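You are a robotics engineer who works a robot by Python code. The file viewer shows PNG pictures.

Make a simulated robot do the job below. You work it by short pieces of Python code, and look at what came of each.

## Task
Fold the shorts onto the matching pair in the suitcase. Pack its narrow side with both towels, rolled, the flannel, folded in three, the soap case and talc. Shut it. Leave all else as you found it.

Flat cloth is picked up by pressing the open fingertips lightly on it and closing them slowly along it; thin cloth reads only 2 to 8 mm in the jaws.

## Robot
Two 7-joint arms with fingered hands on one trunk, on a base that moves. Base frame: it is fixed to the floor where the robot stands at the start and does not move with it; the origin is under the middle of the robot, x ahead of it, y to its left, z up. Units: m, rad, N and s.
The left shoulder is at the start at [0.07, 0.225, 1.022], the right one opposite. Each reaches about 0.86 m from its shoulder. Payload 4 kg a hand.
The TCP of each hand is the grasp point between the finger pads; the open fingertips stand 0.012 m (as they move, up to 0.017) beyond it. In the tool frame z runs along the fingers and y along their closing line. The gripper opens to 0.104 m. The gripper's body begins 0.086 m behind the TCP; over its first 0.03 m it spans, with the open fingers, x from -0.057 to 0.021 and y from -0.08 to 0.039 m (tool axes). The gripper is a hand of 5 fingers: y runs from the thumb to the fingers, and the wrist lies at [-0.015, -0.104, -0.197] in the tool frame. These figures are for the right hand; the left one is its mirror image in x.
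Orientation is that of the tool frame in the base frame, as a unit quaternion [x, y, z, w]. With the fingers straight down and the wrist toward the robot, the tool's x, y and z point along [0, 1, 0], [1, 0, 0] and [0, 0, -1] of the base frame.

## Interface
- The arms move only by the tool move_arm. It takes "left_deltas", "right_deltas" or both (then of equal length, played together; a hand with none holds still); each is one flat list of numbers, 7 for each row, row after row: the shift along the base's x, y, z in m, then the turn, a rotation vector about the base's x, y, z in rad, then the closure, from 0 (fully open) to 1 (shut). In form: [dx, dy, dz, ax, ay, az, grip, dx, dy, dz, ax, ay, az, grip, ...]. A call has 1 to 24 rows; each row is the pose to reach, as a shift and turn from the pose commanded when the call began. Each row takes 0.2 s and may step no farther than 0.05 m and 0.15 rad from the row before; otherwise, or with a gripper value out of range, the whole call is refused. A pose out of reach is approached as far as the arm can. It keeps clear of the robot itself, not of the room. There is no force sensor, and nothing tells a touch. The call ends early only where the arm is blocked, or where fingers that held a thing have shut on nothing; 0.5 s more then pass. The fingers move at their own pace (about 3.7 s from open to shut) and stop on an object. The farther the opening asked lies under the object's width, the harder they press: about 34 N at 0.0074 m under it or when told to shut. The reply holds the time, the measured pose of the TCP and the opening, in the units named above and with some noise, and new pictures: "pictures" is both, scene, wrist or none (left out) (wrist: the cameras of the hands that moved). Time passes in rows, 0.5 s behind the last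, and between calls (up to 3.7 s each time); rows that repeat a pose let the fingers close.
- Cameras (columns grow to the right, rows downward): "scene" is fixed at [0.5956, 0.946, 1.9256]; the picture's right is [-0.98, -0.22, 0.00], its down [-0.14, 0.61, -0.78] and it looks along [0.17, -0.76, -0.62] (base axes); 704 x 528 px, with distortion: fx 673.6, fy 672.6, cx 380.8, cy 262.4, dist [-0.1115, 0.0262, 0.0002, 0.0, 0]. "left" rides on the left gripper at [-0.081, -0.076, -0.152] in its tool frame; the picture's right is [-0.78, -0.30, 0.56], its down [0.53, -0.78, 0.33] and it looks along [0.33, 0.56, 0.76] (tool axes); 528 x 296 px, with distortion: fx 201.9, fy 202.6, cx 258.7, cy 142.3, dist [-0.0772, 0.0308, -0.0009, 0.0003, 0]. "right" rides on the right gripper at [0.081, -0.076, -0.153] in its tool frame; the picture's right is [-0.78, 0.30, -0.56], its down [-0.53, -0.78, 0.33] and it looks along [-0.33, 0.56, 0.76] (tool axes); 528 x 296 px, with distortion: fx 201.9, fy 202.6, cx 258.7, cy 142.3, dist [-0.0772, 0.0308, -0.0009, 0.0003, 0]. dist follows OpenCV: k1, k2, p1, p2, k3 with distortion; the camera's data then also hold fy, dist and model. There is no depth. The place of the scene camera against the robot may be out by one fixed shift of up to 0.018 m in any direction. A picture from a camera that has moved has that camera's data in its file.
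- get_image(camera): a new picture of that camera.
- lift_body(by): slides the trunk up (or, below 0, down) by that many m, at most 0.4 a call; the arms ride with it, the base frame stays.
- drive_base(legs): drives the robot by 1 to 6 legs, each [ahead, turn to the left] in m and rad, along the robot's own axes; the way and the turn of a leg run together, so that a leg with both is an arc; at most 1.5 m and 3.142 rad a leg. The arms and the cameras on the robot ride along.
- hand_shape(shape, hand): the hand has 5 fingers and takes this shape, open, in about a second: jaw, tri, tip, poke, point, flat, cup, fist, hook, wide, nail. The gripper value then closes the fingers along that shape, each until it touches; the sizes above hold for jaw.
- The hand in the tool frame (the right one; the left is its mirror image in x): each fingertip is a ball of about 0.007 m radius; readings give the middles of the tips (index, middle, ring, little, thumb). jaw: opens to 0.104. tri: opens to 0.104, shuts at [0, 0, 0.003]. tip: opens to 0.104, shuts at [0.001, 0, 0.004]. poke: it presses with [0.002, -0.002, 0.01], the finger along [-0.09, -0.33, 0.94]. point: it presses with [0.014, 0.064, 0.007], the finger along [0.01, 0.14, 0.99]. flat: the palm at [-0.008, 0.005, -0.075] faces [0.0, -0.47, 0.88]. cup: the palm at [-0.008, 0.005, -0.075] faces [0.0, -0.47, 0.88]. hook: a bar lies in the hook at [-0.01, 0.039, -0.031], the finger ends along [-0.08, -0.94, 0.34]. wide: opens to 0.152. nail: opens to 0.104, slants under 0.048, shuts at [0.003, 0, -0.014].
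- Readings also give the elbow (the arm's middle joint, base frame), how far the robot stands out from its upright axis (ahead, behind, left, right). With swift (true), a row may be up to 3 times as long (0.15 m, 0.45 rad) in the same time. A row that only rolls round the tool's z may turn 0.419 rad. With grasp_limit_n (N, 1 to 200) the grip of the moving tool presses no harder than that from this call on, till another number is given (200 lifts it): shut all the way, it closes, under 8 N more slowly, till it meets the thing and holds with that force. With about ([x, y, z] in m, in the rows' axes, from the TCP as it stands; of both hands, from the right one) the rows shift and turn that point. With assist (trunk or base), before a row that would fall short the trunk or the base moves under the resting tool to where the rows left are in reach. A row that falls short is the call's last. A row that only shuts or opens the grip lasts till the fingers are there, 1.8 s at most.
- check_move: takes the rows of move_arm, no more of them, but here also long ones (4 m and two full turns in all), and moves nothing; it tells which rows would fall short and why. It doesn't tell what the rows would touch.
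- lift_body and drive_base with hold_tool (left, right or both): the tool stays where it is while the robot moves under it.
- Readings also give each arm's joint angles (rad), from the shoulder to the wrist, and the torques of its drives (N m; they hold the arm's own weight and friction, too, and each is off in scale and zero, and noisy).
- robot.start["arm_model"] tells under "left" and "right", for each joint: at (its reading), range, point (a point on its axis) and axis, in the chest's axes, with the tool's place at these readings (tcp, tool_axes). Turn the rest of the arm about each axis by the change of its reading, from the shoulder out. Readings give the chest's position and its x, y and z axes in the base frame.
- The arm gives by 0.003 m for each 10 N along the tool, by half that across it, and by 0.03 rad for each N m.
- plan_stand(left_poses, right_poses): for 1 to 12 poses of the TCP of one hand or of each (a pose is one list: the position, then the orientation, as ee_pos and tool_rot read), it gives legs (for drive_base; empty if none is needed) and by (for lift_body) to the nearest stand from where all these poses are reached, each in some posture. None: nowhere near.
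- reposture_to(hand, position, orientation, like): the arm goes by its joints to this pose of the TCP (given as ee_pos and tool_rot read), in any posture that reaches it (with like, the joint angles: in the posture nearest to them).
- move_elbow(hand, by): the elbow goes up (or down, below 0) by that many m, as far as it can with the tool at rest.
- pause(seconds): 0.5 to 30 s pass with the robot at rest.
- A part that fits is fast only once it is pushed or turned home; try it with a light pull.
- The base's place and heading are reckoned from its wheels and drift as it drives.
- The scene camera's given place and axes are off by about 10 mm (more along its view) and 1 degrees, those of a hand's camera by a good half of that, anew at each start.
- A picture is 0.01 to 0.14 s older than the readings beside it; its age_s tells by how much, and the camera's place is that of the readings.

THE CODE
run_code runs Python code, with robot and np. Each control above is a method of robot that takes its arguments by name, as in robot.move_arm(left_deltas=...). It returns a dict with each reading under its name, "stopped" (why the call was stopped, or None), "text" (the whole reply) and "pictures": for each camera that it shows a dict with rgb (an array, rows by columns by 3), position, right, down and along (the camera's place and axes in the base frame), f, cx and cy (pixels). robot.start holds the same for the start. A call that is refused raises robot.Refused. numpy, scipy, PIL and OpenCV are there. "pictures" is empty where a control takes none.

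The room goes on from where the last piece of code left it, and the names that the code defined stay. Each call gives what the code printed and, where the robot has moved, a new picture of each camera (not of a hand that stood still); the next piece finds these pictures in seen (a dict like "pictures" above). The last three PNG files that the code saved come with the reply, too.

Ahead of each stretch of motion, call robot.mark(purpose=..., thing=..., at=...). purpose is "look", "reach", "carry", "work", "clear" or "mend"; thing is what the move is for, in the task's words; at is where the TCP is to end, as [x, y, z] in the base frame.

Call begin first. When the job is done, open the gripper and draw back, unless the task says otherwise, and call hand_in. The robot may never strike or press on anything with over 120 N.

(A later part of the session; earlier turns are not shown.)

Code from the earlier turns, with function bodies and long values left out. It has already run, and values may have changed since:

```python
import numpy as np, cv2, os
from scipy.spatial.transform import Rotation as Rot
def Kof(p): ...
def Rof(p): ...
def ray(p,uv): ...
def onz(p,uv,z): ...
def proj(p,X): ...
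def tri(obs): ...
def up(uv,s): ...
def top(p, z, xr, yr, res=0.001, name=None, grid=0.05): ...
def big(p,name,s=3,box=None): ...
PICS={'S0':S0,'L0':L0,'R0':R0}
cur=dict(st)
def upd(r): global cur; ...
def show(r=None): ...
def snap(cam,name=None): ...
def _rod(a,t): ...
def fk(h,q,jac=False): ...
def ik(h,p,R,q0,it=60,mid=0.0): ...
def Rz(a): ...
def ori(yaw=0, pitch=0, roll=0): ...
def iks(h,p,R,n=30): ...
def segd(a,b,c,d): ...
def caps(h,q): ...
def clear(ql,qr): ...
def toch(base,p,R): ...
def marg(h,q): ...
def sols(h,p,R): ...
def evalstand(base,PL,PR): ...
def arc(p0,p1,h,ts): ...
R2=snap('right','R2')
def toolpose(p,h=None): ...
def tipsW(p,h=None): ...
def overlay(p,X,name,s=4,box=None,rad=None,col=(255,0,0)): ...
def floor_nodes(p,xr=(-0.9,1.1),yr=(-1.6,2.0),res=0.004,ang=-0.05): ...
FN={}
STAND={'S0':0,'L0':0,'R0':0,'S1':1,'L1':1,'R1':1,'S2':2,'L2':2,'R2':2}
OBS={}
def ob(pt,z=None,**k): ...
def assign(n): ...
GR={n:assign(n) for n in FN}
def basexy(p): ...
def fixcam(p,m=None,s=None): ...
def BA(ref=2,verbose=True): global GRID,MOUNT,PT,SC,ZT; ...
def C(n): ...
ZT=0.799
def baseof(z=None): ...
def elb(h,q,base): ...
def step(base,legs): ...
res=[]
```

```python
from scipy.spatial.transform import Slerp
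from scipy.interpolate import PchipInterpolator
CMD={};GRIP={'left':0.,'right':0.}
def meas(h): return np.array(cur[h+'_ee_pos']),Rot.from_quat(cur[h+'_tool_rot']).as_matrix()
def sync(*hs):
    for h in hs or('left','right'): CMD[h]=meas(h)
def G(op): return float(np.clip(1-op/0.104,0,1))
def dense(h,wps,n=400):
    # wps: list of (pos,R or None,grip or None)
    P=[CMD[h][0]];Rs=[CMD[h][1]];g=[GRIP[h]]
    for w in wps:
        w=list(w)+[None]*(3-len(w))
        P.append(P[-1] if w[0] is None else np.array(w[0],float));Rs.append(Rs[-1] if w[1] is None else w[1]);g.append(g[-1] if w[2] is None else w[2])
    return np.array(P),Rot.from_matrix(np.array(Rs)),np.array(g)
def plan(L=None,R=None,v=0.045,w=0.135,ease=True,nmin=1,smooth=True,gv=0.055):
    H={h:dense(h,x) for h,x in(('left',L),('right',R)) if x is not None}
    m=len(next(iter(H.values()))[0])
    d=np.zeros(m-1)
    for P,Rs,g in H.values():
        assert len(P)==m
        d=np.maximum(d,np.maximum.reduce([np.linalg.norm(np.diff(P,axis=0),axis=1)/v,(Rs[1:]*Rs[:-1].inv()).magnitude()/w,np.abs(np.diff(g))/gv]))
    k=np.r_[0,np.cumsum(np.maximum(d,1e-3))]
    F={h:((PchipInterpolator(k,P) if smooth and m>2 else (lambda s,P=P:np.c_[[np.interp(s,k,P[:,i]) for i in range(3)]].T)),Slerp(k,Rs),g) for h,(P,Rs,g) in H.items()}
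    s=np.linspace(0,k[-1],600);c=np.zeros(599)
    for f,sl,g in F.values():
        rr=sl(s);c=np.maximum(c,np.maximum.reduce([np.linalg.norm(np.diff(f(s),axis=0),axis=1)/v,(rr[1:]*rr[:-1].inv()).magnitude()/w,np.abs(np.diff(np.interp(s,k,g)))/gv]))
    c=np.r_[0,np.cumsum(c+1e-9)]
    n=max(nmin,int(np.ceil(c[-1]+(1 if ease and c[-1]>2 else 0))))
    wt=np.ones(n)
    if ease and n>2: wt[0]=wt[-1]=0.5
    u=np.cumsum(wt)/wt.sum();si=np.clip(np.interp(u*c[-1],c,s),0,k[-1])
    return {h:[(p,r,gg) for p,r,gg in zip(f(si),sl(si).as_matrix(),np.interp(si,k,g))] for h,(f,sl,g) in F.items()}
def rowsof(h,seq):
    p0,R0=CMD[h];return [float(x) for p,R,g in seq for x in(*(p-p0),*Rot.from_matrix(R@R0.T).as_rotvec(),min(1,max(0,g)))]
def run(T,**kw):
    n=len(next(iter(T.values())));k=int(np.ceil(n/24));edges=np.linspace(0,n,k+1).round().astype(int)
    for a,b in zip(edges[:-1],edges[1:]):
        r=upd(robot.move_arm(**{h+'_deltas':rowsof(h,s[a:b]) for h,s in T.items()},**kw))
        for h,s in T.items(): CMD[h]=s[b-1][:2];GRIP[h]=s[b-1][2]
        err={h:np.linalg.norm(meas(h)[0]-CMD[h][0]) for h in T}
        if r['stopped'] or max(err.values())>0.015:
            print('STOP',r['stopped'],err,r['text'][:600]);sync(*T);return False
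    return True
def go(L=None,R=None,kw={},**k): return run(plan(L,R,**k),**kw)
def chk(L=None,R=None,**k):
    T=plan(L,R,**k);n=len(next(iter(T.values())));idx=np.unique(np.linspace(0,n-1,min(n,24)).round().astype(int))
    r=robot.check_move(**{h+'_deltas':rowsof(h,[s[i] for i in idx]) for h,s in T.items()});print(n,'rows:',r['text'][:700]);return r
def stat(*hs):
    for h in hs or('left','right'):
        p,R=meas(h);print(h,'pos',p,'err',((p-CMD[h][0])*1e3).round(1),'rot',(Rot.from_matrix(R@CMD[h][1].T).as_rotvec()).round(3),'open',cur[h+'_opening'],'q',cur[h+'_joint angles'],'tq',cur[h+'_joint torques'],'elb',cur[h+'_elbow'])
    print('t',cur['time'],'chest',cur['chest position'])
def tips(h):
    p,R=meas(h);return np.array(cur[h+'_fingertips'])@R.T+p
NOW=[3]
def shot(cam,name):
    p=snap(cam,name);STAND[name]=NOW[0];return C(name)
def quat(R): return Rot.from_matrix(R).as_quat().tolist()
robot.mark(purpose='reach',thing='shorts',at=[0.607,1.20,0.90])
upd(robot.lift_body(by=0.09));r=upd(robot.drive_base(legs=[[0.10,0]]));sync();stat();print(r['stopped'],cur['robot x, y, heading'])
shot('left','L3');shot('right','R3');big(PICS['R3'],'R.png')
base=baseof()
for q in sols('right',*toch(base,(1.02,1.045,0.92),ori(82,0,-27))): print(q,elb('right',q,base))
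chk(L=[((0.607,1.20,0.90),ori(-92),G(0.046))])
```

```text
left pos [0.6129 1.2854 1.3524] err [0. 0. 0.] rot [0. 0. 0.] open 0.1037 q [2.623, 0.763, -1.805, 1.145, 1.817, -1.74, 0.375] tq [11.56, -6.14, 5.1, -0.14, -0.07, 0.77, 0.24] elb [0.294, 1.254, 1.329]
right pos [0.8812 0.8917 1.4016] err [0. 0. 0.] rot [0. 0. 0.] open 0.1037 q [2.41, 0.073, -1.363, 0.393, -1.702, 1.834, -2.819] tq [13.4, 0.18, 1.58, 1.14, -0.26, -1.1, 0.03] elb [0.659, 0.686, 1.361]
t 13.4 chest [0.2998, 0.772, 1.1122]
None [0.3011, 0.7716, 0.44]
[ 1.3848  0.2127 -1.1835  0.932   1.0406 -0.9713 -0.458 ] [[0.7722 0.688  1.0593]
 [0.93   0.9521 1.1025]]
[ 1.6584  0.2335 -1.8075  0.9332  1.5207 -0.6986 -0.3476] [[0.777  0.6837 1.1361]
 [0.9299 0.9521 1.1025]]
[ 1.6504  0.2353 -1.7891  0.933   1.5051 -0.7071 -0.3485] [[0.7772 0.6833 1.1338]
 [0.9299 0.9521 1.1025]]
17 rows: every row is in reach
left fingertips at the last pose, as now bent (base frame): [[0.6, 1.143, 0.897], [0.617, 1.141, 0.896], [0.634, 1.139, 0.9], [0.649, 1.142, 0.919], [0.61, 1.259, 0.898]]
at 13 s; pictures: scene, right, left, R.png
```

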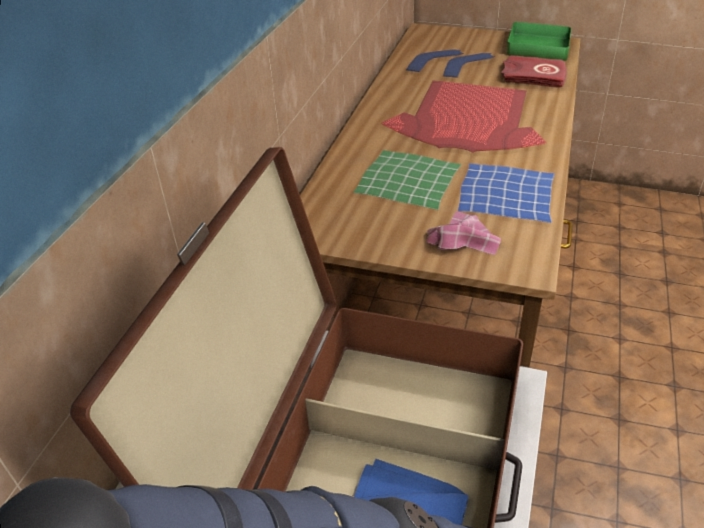

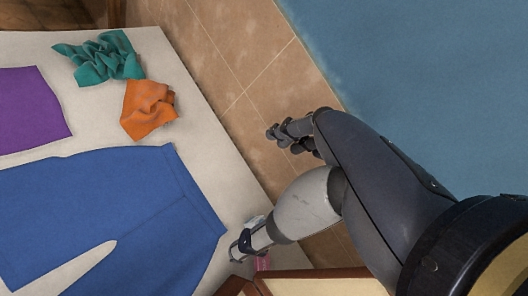

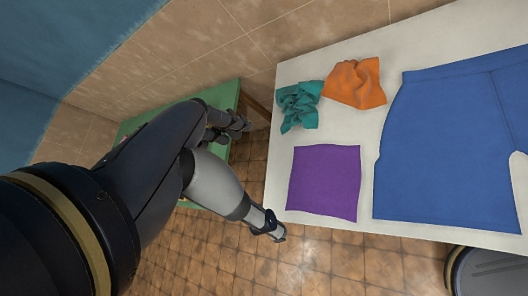

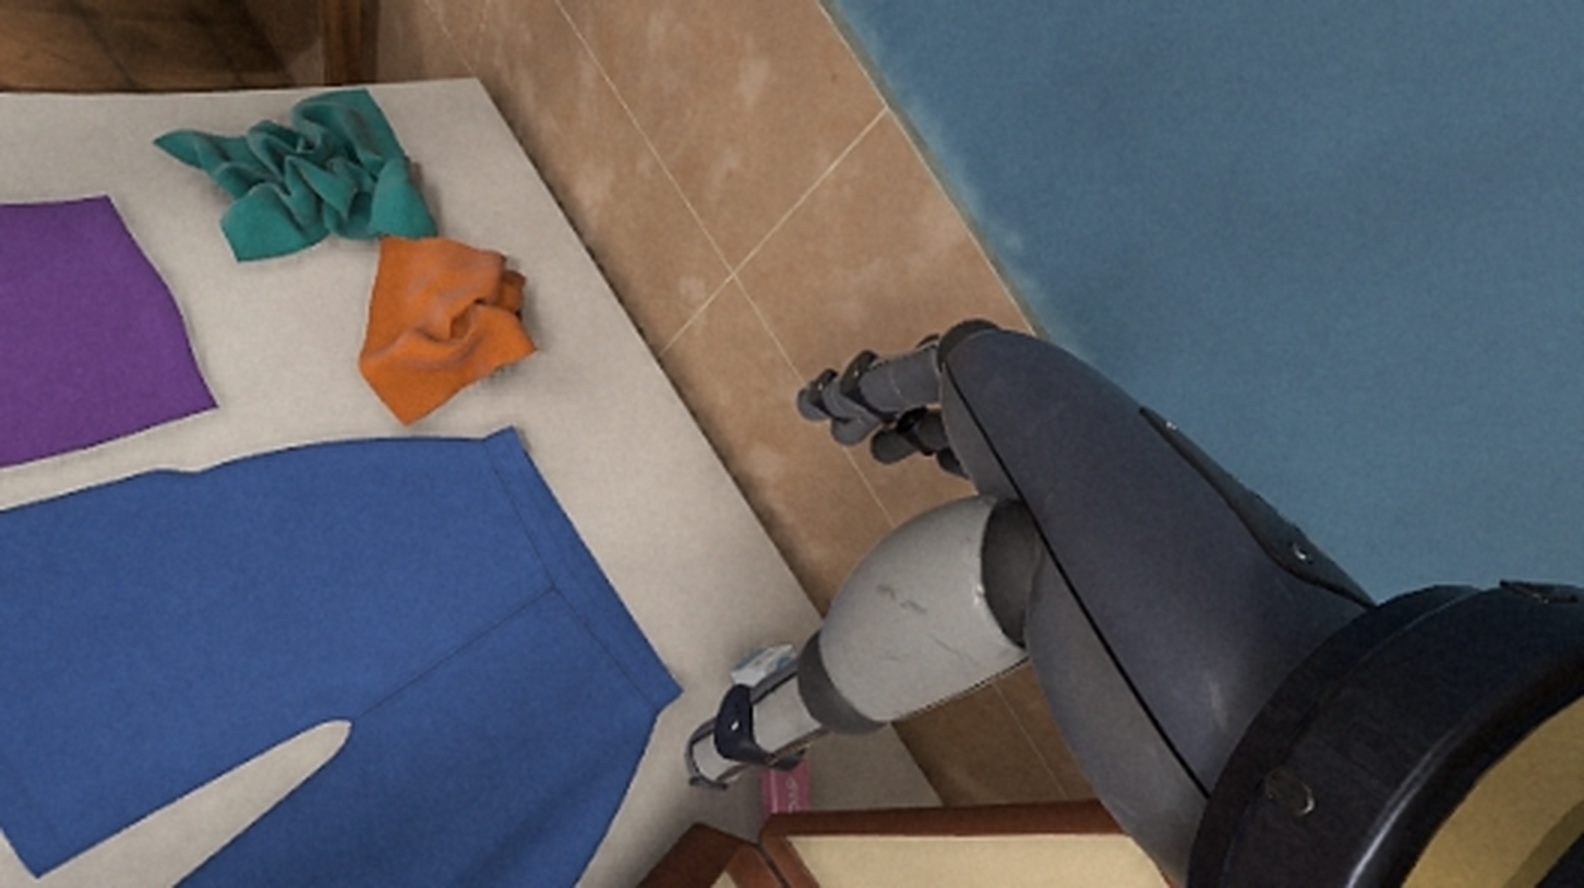

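```python
robot.mark(purpose='reach',thing='shorts',at=[0.607,1.20,0.88])
go(L=[((0.607,1.20,0.88),ori(-94),G(0.046))]);stat('left')
qt=np.array([1.55,0.24,-1.55,0.93,1.33,-0.82,-0.39]);q0=np.array(cur['right_joint angles']);base=baseof()
for t in np.linspace(0,1,7):
    p,R,P=fk('right',q0+(qt-q0)*t);print((Rz(base[2])@p+[base[0],base[1],base[3]]).round(2))
robot.mark(purpose='reach',thing='shorts',at=[1.025,1.045,0.90])
try:
    r=upd(robot.reposture_to(hand='right',position=[1.025,1.045,0.90],orientation=quat(ori(82,0,-27)),like=qt.tolist()));print(r['stopped']);sync('right')
except robot.Refused as e: print(e)
stat()
big(shot('left','L4'),'L.png');big(shot('right','R4'),'R.png')
```

```text
left pos [0.6073 1.1999 0.879 ] err [ 0.3 -0.1 -1. ] rot [0.004 0.002 0.002] open 0.0462 q [1.677, 1.018, -1.826, 1.628, 2.271, -1.384, -1.597] tq [15.52, -1.16, 7.93, 1.12, 0.99, 0.15, 0.23] elb [0.325, 1.331, 1.127]
t 17.2 chest [0.3007, 0.7725, 1.1122]
[0.88 0.89 1.4 ]
[0.87 1.04 1.39]
[0.86 1.12 1.44]
[0.93 1.13 1.46]
[1.06 1.11 1.37]
[1.11 1.08 1.15]
[1.02 1.05 0.92]
None
left pos [0.6077 1.2003 0.8797] err [ 0.7  0.3 -0.3] rot [0.004 0.002 0.004] open 0.0462 q [1.679, 1.019, -1.826, 1.627, 2.271, -1.386, -1.595] tq [15.89, -1.57, 7.86, 0.86, 1.02, 0.09, 0.21] elb [0.325, 1.331, 1.127]
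right pos [1.0251 1.0453 0.8999] err [0. 0. 0.] rot [0. 0. 0.] open 0.1038 q [1.487, 0.234, -1.492, 0.899, 1.272, -0.808, -0.414] tq [18.93, -1.79, 4.07, 1.27, -0.02, 0.93, 0.0] elb [0.778, 0.685, 1.086]
t 22.1 chest [0.3007, 0.7724, 1.1117]
at 22 s; pictures: scene, right, left, L.png, R.png
```

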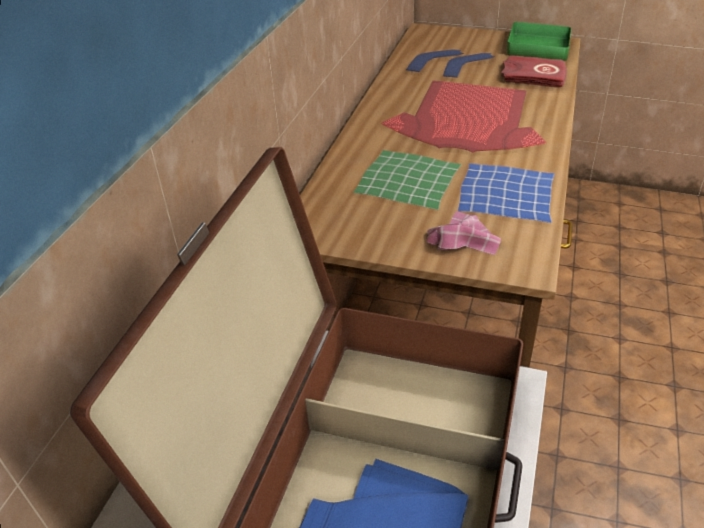

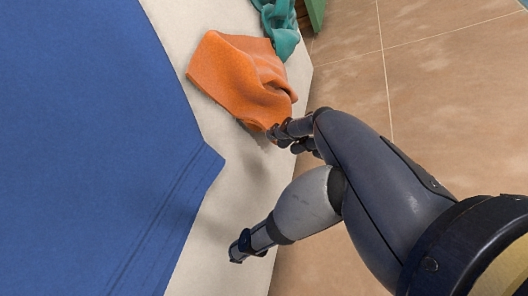

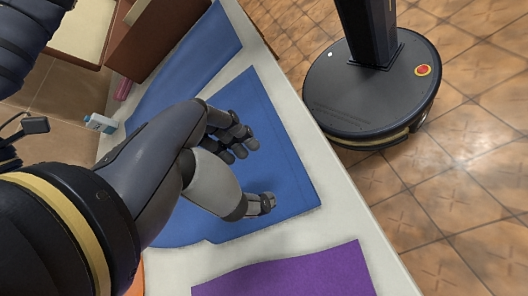

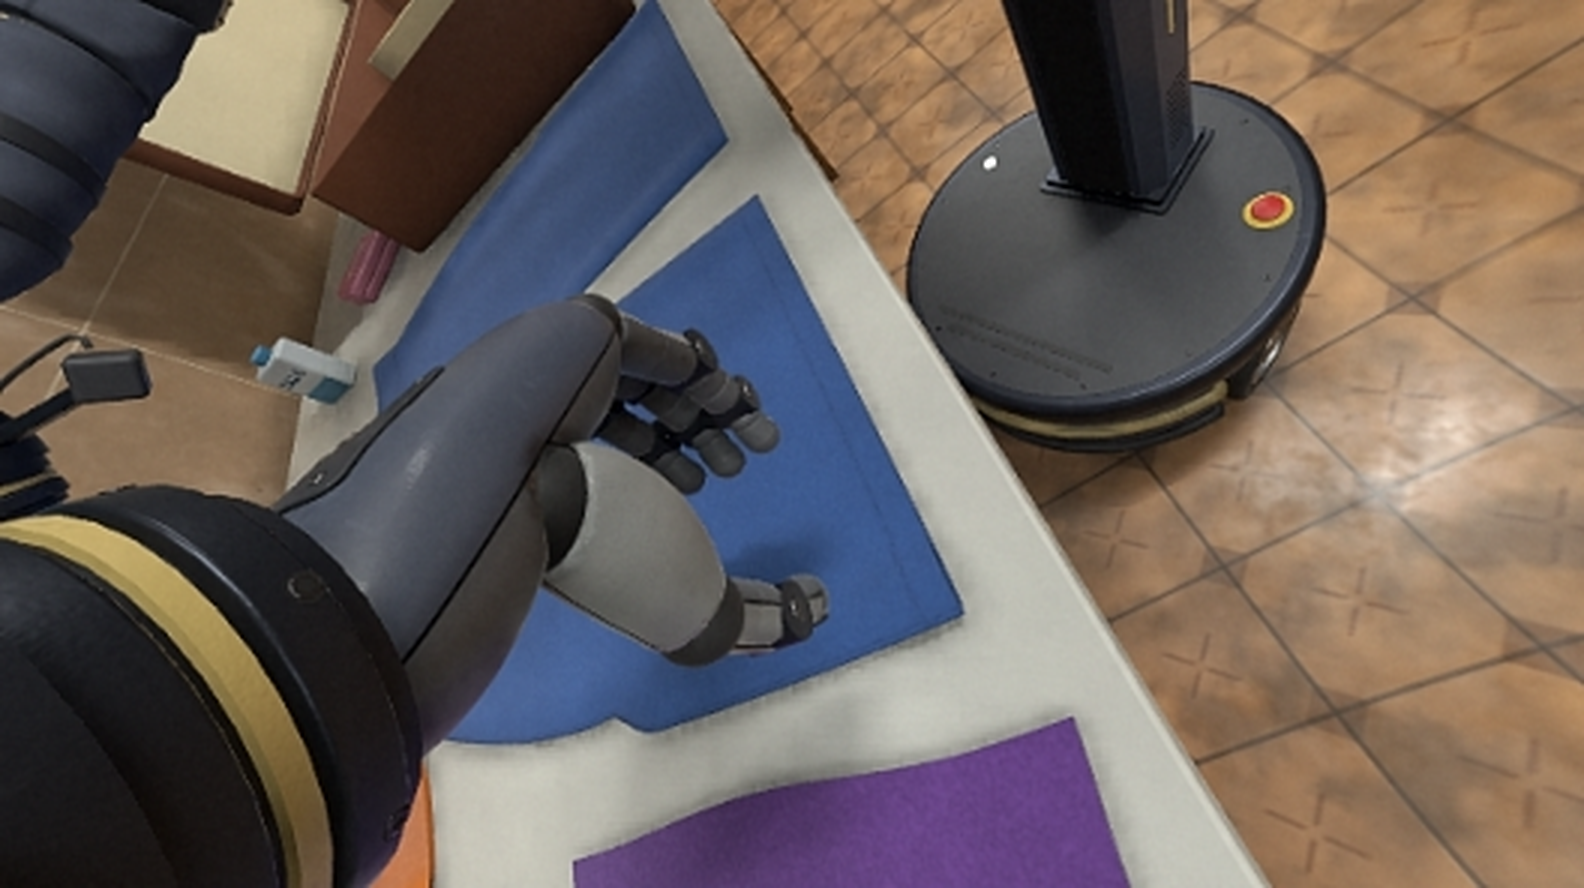

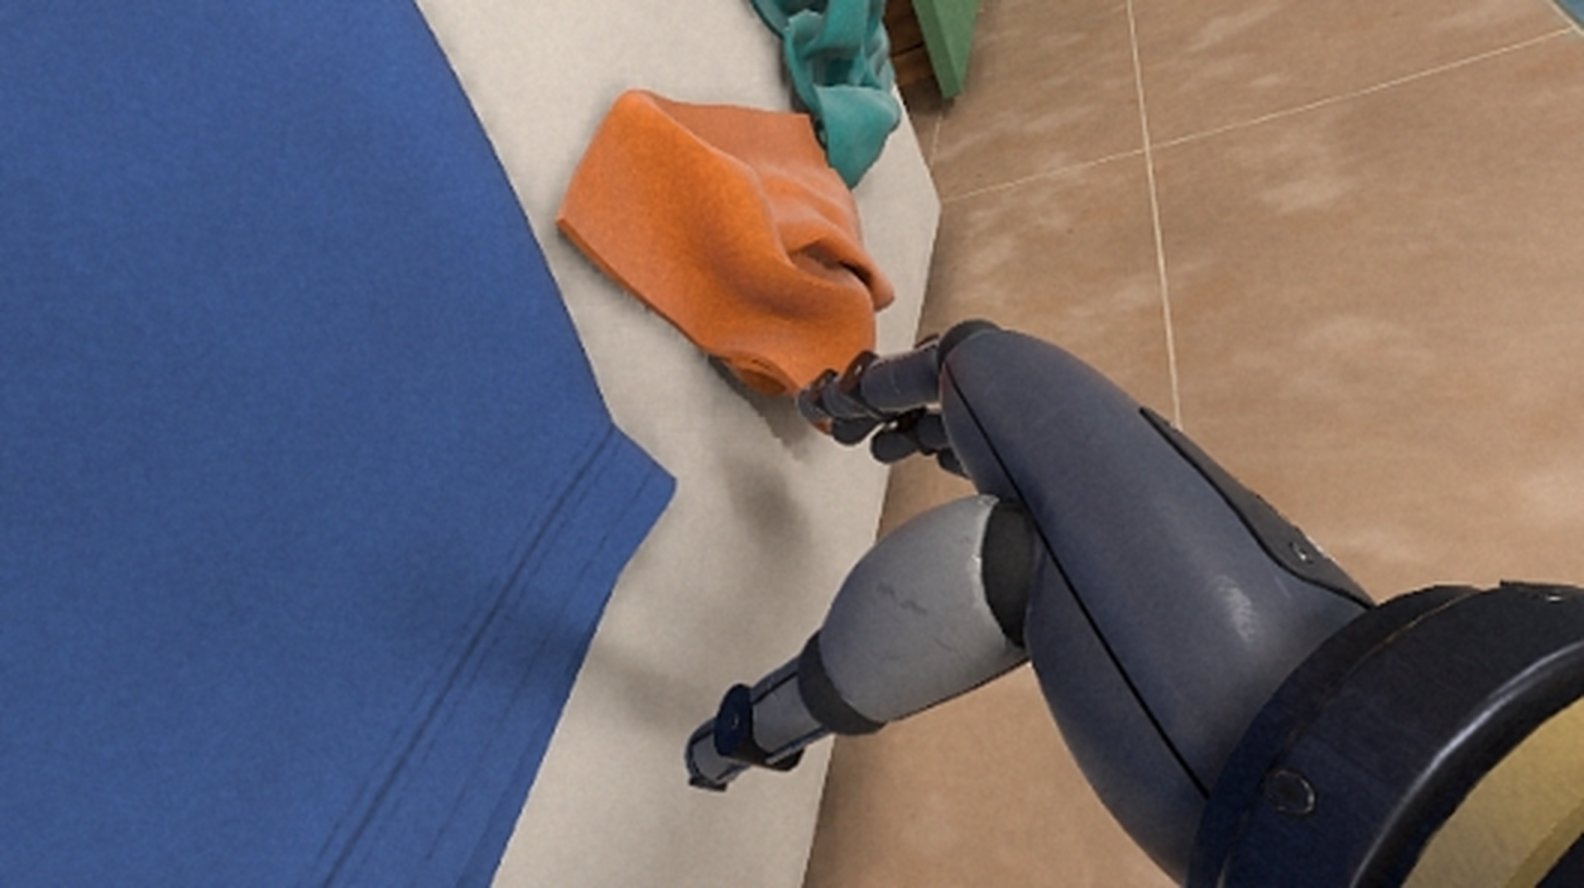

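```python
ob('hemLo',L4=(963,613));ob('hemLi',L4=(756,195),R3=(38,877));ob('hemRi',L4=(728,142));ob('flFR',L4=(1073,717));ob('flBR',L4=(573,860),R3=(217,406))
ob('flBL',R3=(108,196));ob('waistL',R4=(677,481),R3=(514,427));ob('or1',R4=(557,221),R3=(407,424));ob('tableBL',R4=(940,207),R3=(478,78))
ob('band',R3=(553,588));ob('or2',R3=(536,350))
ob('waistR',0.003,R2=(743,609),R3=(682,690))
ob('rimBL',R3=(697,826),L4=(313,196))
for n in('L3','L4'):
    FN[n]=floor_nodes(PICS[n],ang=-0.05);GR[n]=assign(n)
BA(ref=3)
print(cur['left_fingertips'])
big(PICS['L4'],'crop.png',8,(60,50,170,160))
```

```text
L3 [ 0.0157 -0.0192] 5
L4 [-0.0266 -0.0346] 12
left [-0.0057 -0.0054  0.0072  0.0033  0.0052 -0.0132] [0.0017 0.0012 0.0021 0.0007 0.0007 0.0009]
right [ 0.0099 -0.0152  0.0014  0.0013 -0.0019 -0.0004] [0.0021 0.0013 0.0018 0.0007 0.0007 0.0012]
scene [-0. -0.  0.  0. -0. -0.] [0.024 0.024 0.024 0.012 0.012 0.012]
{0: array([ 0.0003,  0.0027, -0.0112]), 1: array([-0.0004, -0.0017,  0.0022]), 2: array([ 0.0006, -0.0014,  0.0013]), 3: array([0., 0., 0.])} [-0.057   0.0136 -0.0639] ZT 0.7992462966086671 0.0011718174614385203
{'L0g': np.float64(0.23794780799741488), 'L1g': np.float64(0.0804847000545692), 'L1t': [[0.3, 0.4], [0.8, -0.5], [0.6, 0.1], [-1.1, -1.9]], 'L2g': np.float64(0.0941773243027626), 'L3g': np.float64(0.11319936554173182), 'L4g': np.float64(0.058763196926207684), 'R0': {'rimBR': [-0.3, 1.9]}, 'R0g': np.float64(0.10421307953073722), 'R1g': np.float64(0.089721519879987), 'R1t': [[-0.0, -0.5], [0.1, 0.1], [0.5, 0.6], [0.9, -1.8]], 'R4': {'waistL': [-1.7, 0.4]}}
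rimBR [ 0.9098 -0.0405  0.9212]
floorBR [ 0.8971 -0.0296  0.8119]
tableFR [ 0.4609 -0.0564  0.7992]
divtopB [0.923  0.1906 0.8948]
smp1 [0.8744 0.3454 0.8048]
smp2 [0.7688 0.2371 0.8291]
smp0 [0.8971 0.5345 0.8087]
waistL [1.0619 1.0895 0.8036]
hemLi [0.5672 0.9597 0.8017]
hemRi [0.563  0.8892 0.8017]
hemLo [0.5856 1.2406 0.8024]
flBR [0.8195 1.2514 0.8031]
flBL [0.8531 1.4985 0.8022]
flFR [0.5707 1.2876 0.8019]
flFL [0.604  1.5349 0.8023]
tableBL [1.3264 1.5907 0.7988]
band [0.9802 0.8989 0.8021]
or1 [0.9546 1.1504 0.8036]
or2 [1.1234 1.1505 0.843 ]
waistR [1.032  0.6982 0.8023]
rimBL [0.917  0.628  0.9297]
[[-0.0058, 0.0302, 0.0041], [0.0111, 0.0302, 0.004], [0.0271, 0.0307, 0.0001], [0.0419, 0.0336, -0.0122], [-0.0008, -0.0304, 0.0027]]
at 22 s; pictures: crop.png
```

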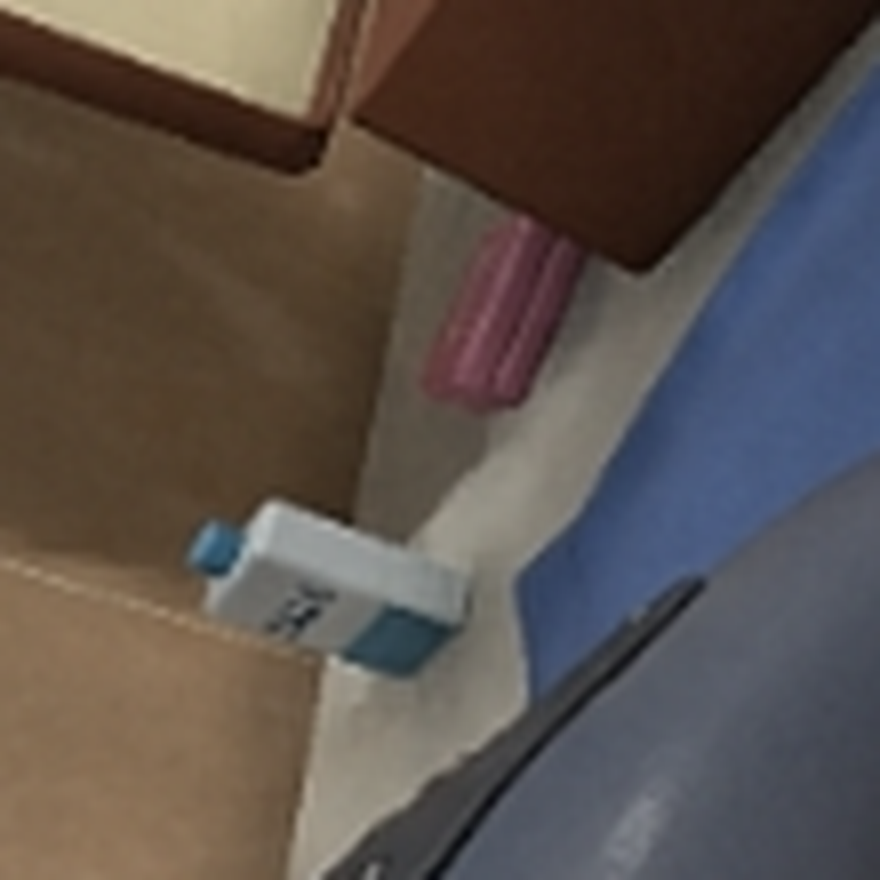

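```python
del OBS['rimBL']
print('case BL bottom',tri([(C('R3'),up((697,826),3)),(C('L4'),up((418,251),3))]),onz(C('L4'),up((313,196),3),0.921),onz(C('L4'),up((636,10),3),0.80))
def tipsT(h,op):
    y=op/2+0.0072;s=-1 if h=='left' else 1
    return np.array([[s*0.006,y,0.004],[-s*0.011,y,0.004],[-s*0.027,y,0.0],[-s*0.042,y+0.003,-0.012],[0,-y,0.0027]])
def level(h,yaw,roll,op):
    best=None
    for pt in np.arange(-12,12,0.1):
        R=ori(yaw,pt,roll);T=tipsT(h,op)@R.T;e=abs(T[:4,2].min()-T[4,2])
        if best is None or e<best[0]:best=(e,R,-T[:,2].min()+0.007,T,pt)
    return best[1:]
def Jw(h):
    b=baseof();J=fk(h,np.array(cur[h+'_joint angles']),True)[3];Q=Rz(b[2]);return np.vstack([Q@J[:3],Q@J[3:]])
def force(h,t0):
    J=Jw(h)[:3].T;w=np.array([1,1,1,1,3,3,3.])
    return -np.linalg.lstsq(J*w[:,None],(np.array(cur[h+'_joint torques'])-t0)*w,rcond=None)[0]
RLa,dL,TL,pt=level('left',-96,0,0.046);print(dL,pt)
RRa,dR,TR,pt=level('right',82,-27,0.046);print(dR,pt)
pL=np.array([0.6056,1.2263,0])-[*TL[4,:2],0];pR=np.array([1.038,1.078,0])-[*TR[0,:2],0]
zc=ZT+0.002
pL[2]=zc+dL;pR[2]=zc+dR;print(pL,pR)
U=np.array([0,0,1.])
robot.mark(purpose='reach',thing='shorts',at=pL.tolist())
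go(L=[(pL+0.03*U,RLa,G(0.046)),(pL+0.005*U,)],R=[(pR+0.03*U,RRa,G(0.046)),(pR+0.005*U,)],v=0.02);stat()
t0={h:np.array(cur[h+'_joint torques']) for h in CMD}
go(L=[(pL-0.0015*U,)],R=[(pR-0.0015*U,)],nmin=3);stat()
for h in CMD: print(h,force(h,t0[h]),tips(h)[:,2]-0.007)
big(shot('left','L5'),'L.png',4,(130,60,400,296));big(shot('right','R5'),'R.png',4,(130,60,400,296))
```

```text
case BL bottom (array([0.9464, 0.5688, 0.8053]), array([0.0012, 0.0012])) [0.9473 0.5735 0.921 ] [0.5669 0.5871 0.8   ]
0.010366661653422028 1.199999999999953
0.011354966360000229 4.099999999999945
[0.6024 1.1963 0.8116] [1.0382 1.0473 0.8126]
left pos [0.6034 1.1963 0.8159] err [ 1.  -0.  -0.7] rot [-0.003 -0.005  0.003] open 0.0462 q [1.557, 0.991, -1.864, 1.585, 2.257, -1.295, -1.724] tq [15.45, -0.46, 7.65, 1.57, 0.95, 0.06, 0.23] elb [0.333, 1.33, 1.104]
right pos [1.0381 1.0467 0.8171] err [-0.1 -0.6 -0.5] rot [ 0.002 -0.002 -0.005] open 0.0467 q [1.325, 0.201, -1.454, 0.766, 1.279, -0.609, -0.56] tq [19.38, -1.62, 4.11, 2.49, 0.11, 0.95, -0.03] elb [0.767, 0.692, 1.036]
t 25.2 chest [0.3006, 0.7723, 1.1127]
left pos [0.6032 1.1963 0.8134] err [ 0.8 -0.   3.3] rot [ 0.002 -0.009  0.003] open 0.047 q [1.55, 0.99, -1.862, 1.583, 2.25, -1.288, -1.726] tq [13.13, -1.06, 5.72, 1.36, 0.39, 0.28, 0.1] elb [0.334, 1.33, 1.103]
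right pos [1.0371 1.0471 0.8149] err [-1.1 -0.2  3.8] rot [ 0.003 -0.004 -0.007] open 0.0437 q [1.319, 0.194, -1.452, 0.754, 1.278, -0.604, -0.564] tq [16.76, -0.86, 2.72, 2.15, -0.13, 0.38, 0.03] elb [0.766, 0.694, 1.034]
t 26.2 chest [0.2993, 0.7717, 1.1129]
left [-0.4477  0.6162  6.4401] [0.8028 0.803  0.8071 0.8196 0.8032]
right [-0.7157  0.5127  3.8892] [0.8036 0.8113 0.8219 0.8405 0.8032]
at 26 s; pictures: scene, right, left, L.png, R.png
```

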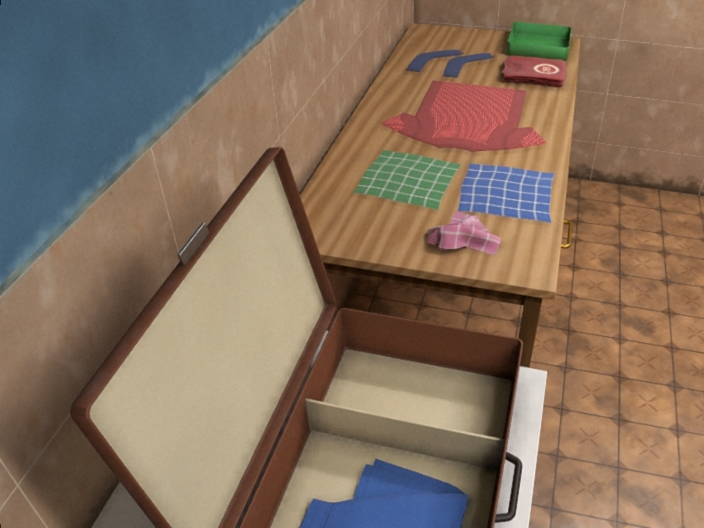

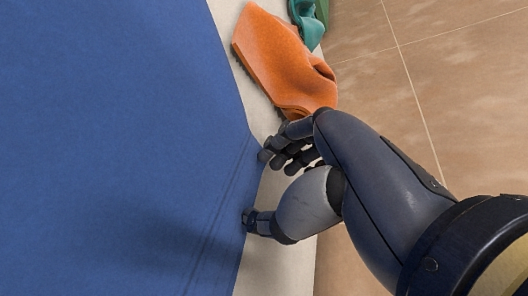

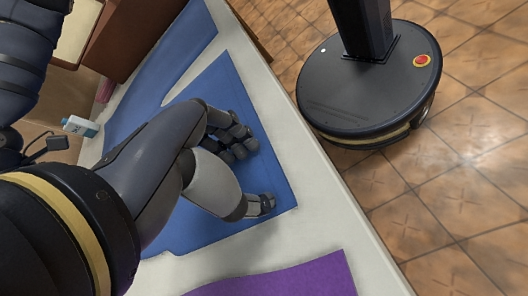

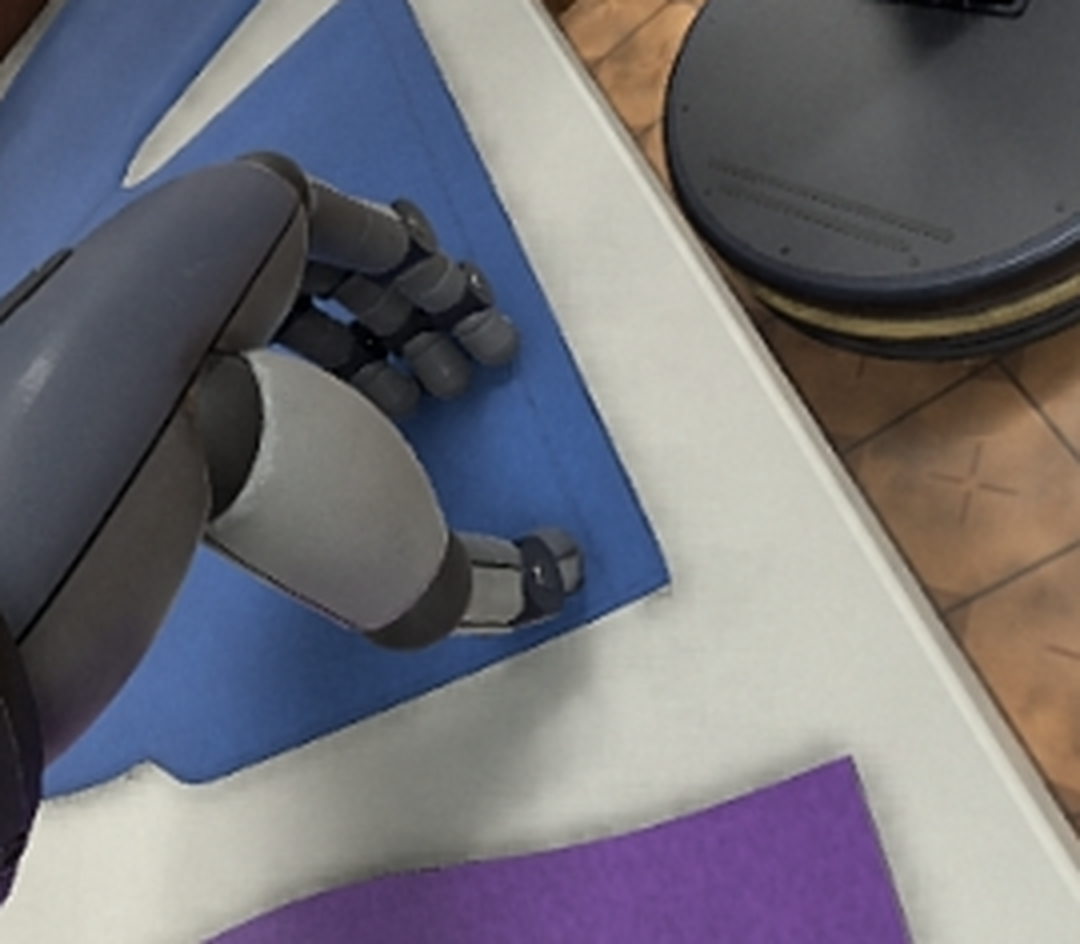

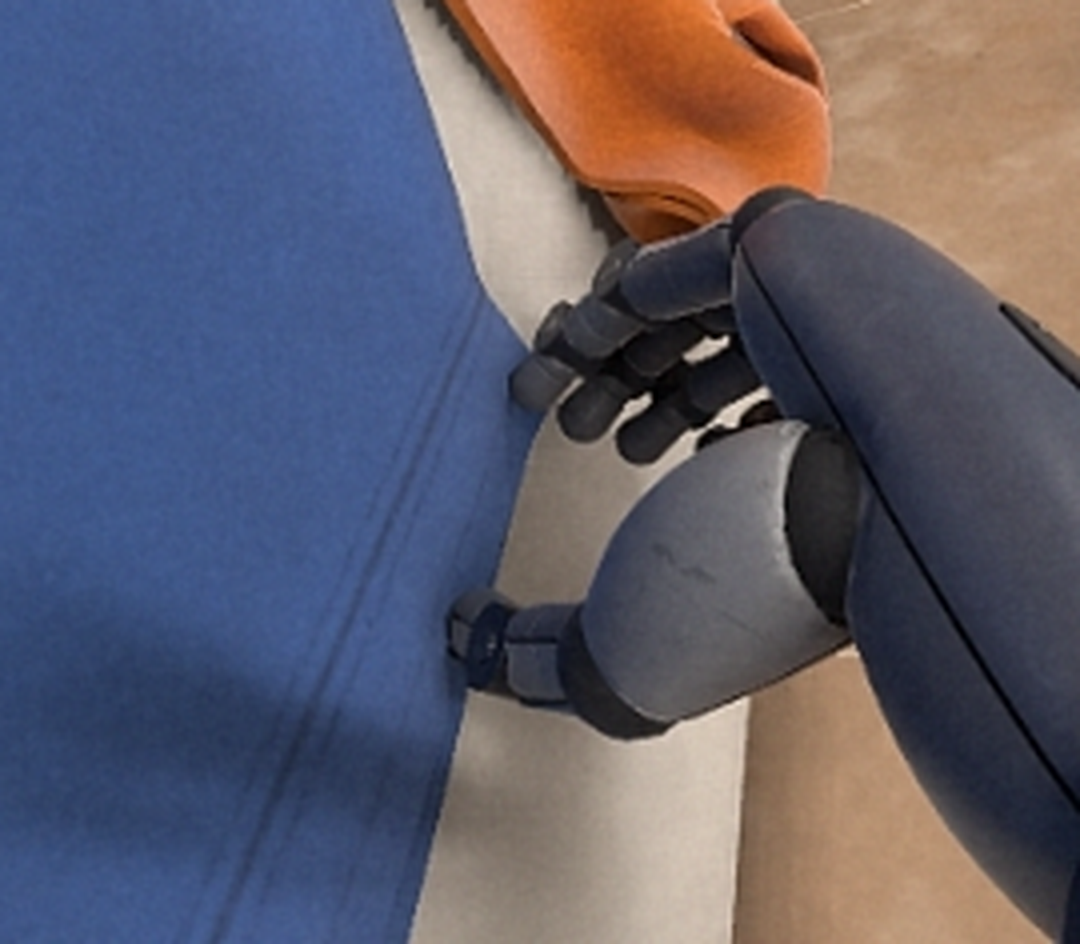

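```python
def hy(R): y=R[:,1].copy();y[2]=0;return y/np.linalg.norm(y)
robot.mark(purpose='work',thing='shorts',at=(pL+0.02*hy(RLa)).tolist())
pL2=CMD['left'][0]+0.020*hy(RLa);pR2=CMD['right'][0]-0.020*hy(RRa)
go(L=[(pL2,None,1.0)],R=[(pR2,None,1.0)],gv=0.04,ease=False);stat()
for h in CMD: print(h,force(h,t0[h]),tips(h)[:,2]-0.007,cur[h+'_fingertips'])
big(shot('left','L6'),'L.png',4,(130,60,400,296));big(shot('right','R6'),'R.png',4,(130,60,400,296))
```

```text
left pos [0.6014 1.1768 0.813 ] err [1.  0.4 2.9] rot [-0.001 -0.001 -0.003] open 0.0078 q [1.545, 0.984, -1.857, 1.639, 2.236, -1.26, -1.677] tq [12.49, -1.0, 5.79, 1.34, 0.51, 0.3, 0.09] elb [0.336, 1.329, 1.102]
right pos [1.0361 1.027  0.8132] err [-0.  -0.4  2.1] rot [ 0.004 -0.004 -0.004] open 0.0016 q [1.311, 0.276, -1.459, 0.871, 1.239, -0.607, -0.508] tq [16.04, -0.38, 3.48, 2.42, 0.01, 0.28, 0.11] elb [0.773, 0.667, 1.032]
t 29.1 chest [0.2999, 0.7719, 1.1128]
left [-0.4086  1.3494  7.1476] [0.8028 0.8035 0.8055 0.8187 0.8089] [[-0.0072, 0.0109, 0.0034], [0.0101, 0.0109, 0.0028], [0.0264, 0.0075, 0.0007], [0.0416, 0.009, -0.0125], [0.0018, 0.0017, -0.0029]]
right [0.1622 1.2449 3.7194] [0.8027 0.8095 0.8186 0.8368 0.8183] [[0.0049, 0.003, 0.0016], [-0.0128, 0.0079, 0.0035], [-0.0272, 0.0057, 0.0005], [-0.0435, 0.008, -0.0115], [-0.0035, 0.019, -0.0104]]
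at 29 s; pictures: scene, right, left, L.png, R.png
```

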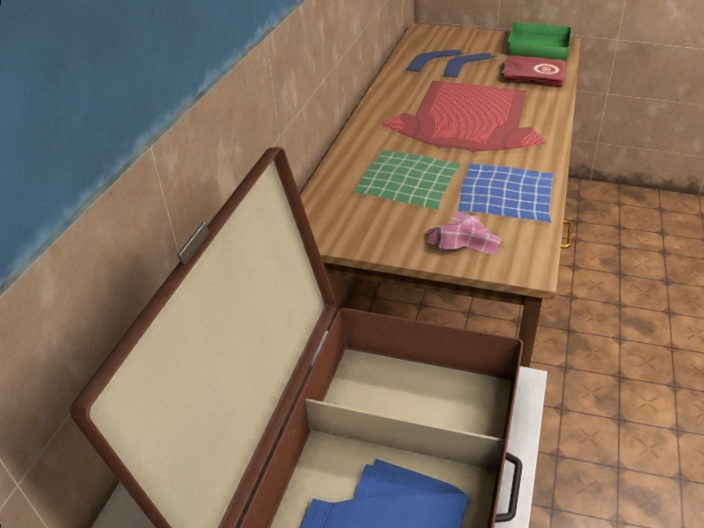

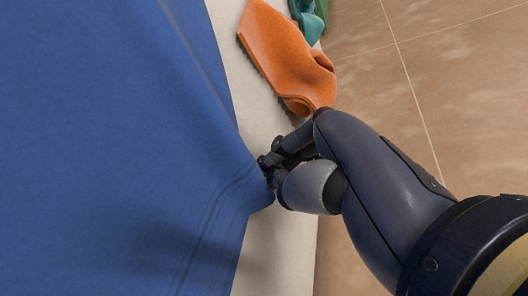

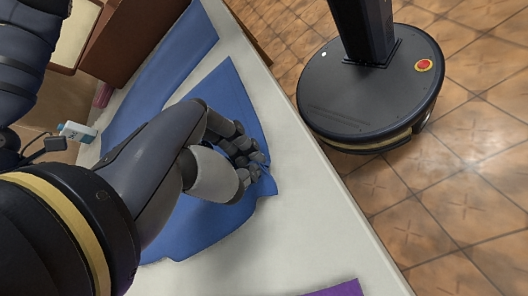

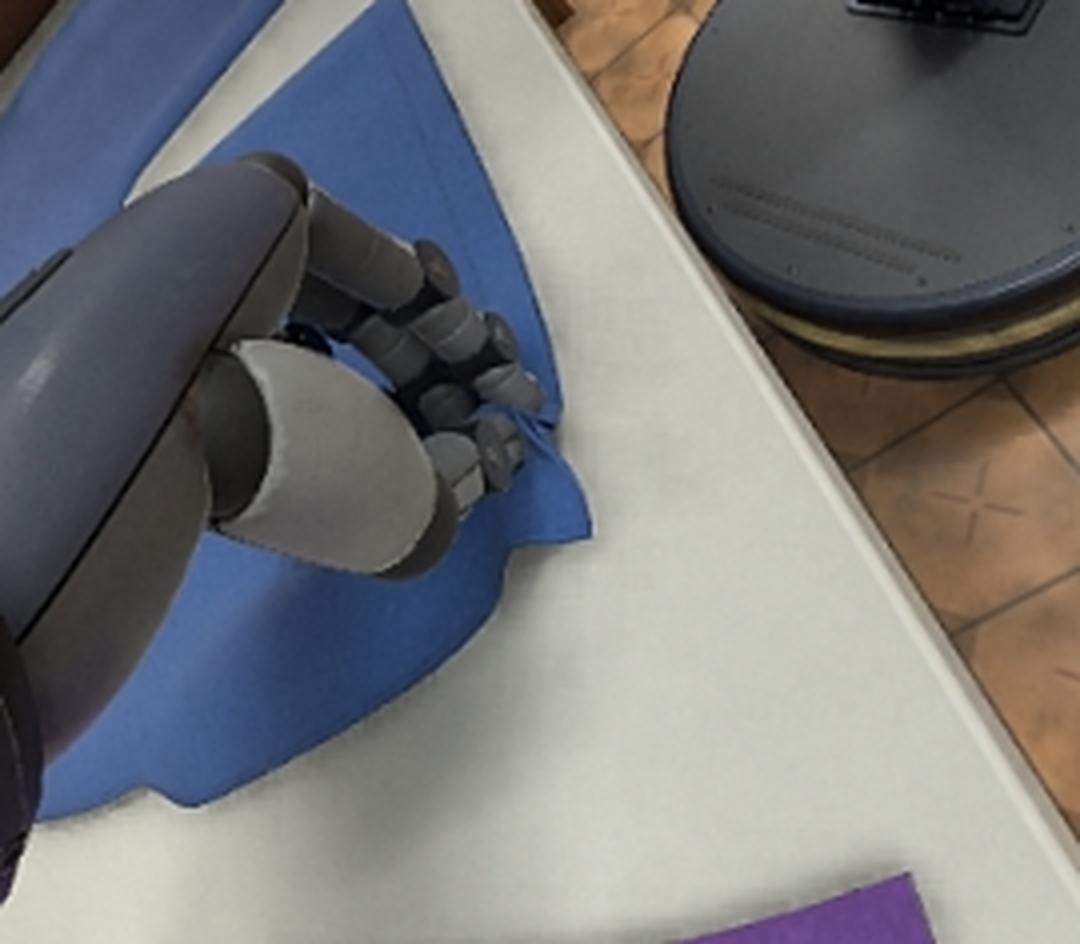

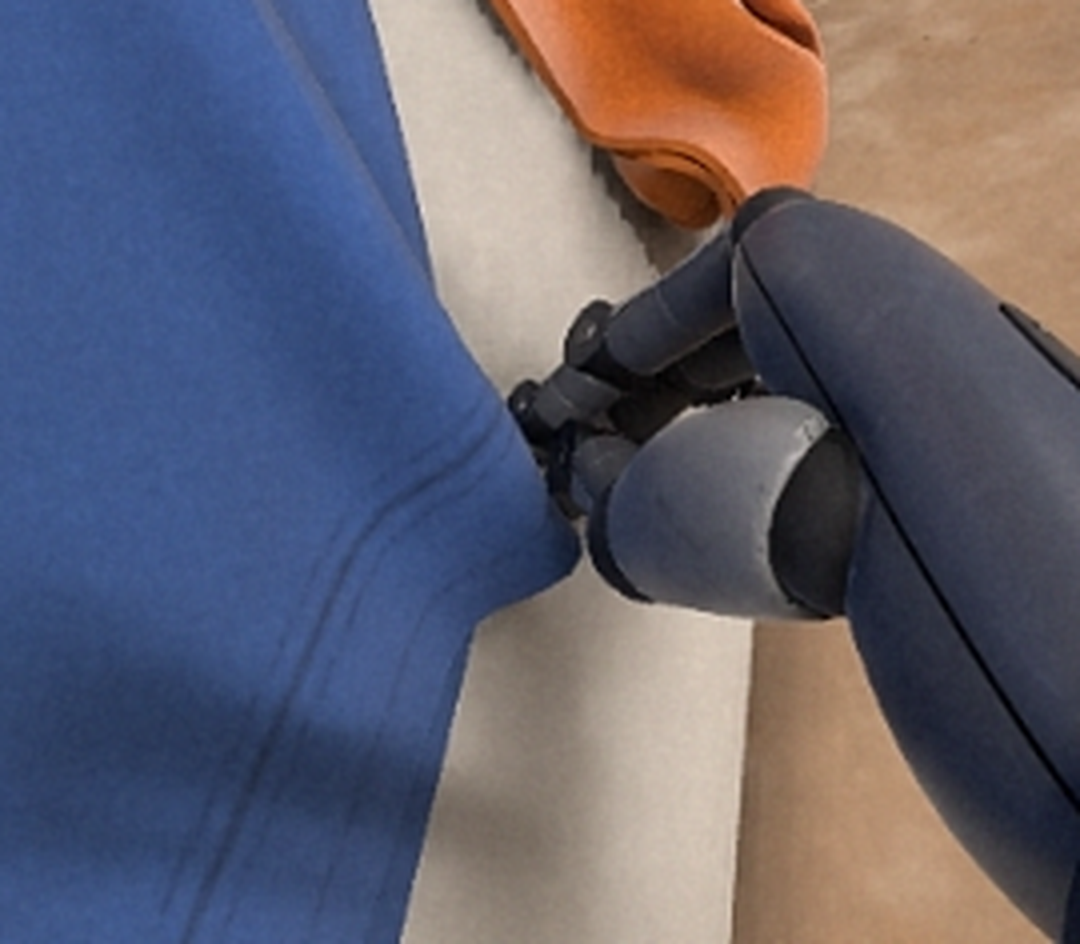

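```python
robot.mark(purpose='mend',thing='shorts',at=[1.02,1.047,0.835])
go(R=[(pR2+0.006*U,None,G(0.02)),(np.array([1.022,1.045,0.838]),ori(80,2,-18),G(0.05))],v=0.02);stat()
print(cur['right_fingertips'])
c=shot('right','R7');big(c,'R.png');top(c,0.803,(0.85,1.15),(0.85,1.25),0.0004,'tR.png',0.02);
```

```text
left pos [0.6014 1.1764 0.8137] err [ 1.  -0.   3.6] rot [-0.001 -0.001 -0.003] open 0.0035 q [1.545, 0.984, -1.855, 1.639, 2.238, -1.262, -1.677] tq [11.47, -0.71, 4.52, 0.92, 0.08, 0.2, 0.09] elb [0.335, 1.329, 1.102]
right pos [1.0215 1.0445 0.8383] err [-0.5 -0.5  0.3] rot [-0.001 -0.003 -0.001] open 0.0486 q [1.365, 0.185, -1.391, 0.738, 1.377, -0.775, -0.548] tq [19.7, -1.39, 3.56, 2.67, 0.14, 0.88, -0.04] elb [0.768, 0.697, 1.049]
t 32.1 chest [0.3002, 0.7719, 1.1127]
[[0.006, 0.0328, 0.0039], [-0.0106, 0.0322, 0.0039], [-0.0275, 0.0329, 0.0013], [-0.0434, 0.0345, -0.0116], [0.0005, -0.0328, 0.0031]]
at 32 s; pictures: scene, right, left, R.png, tR.png
```

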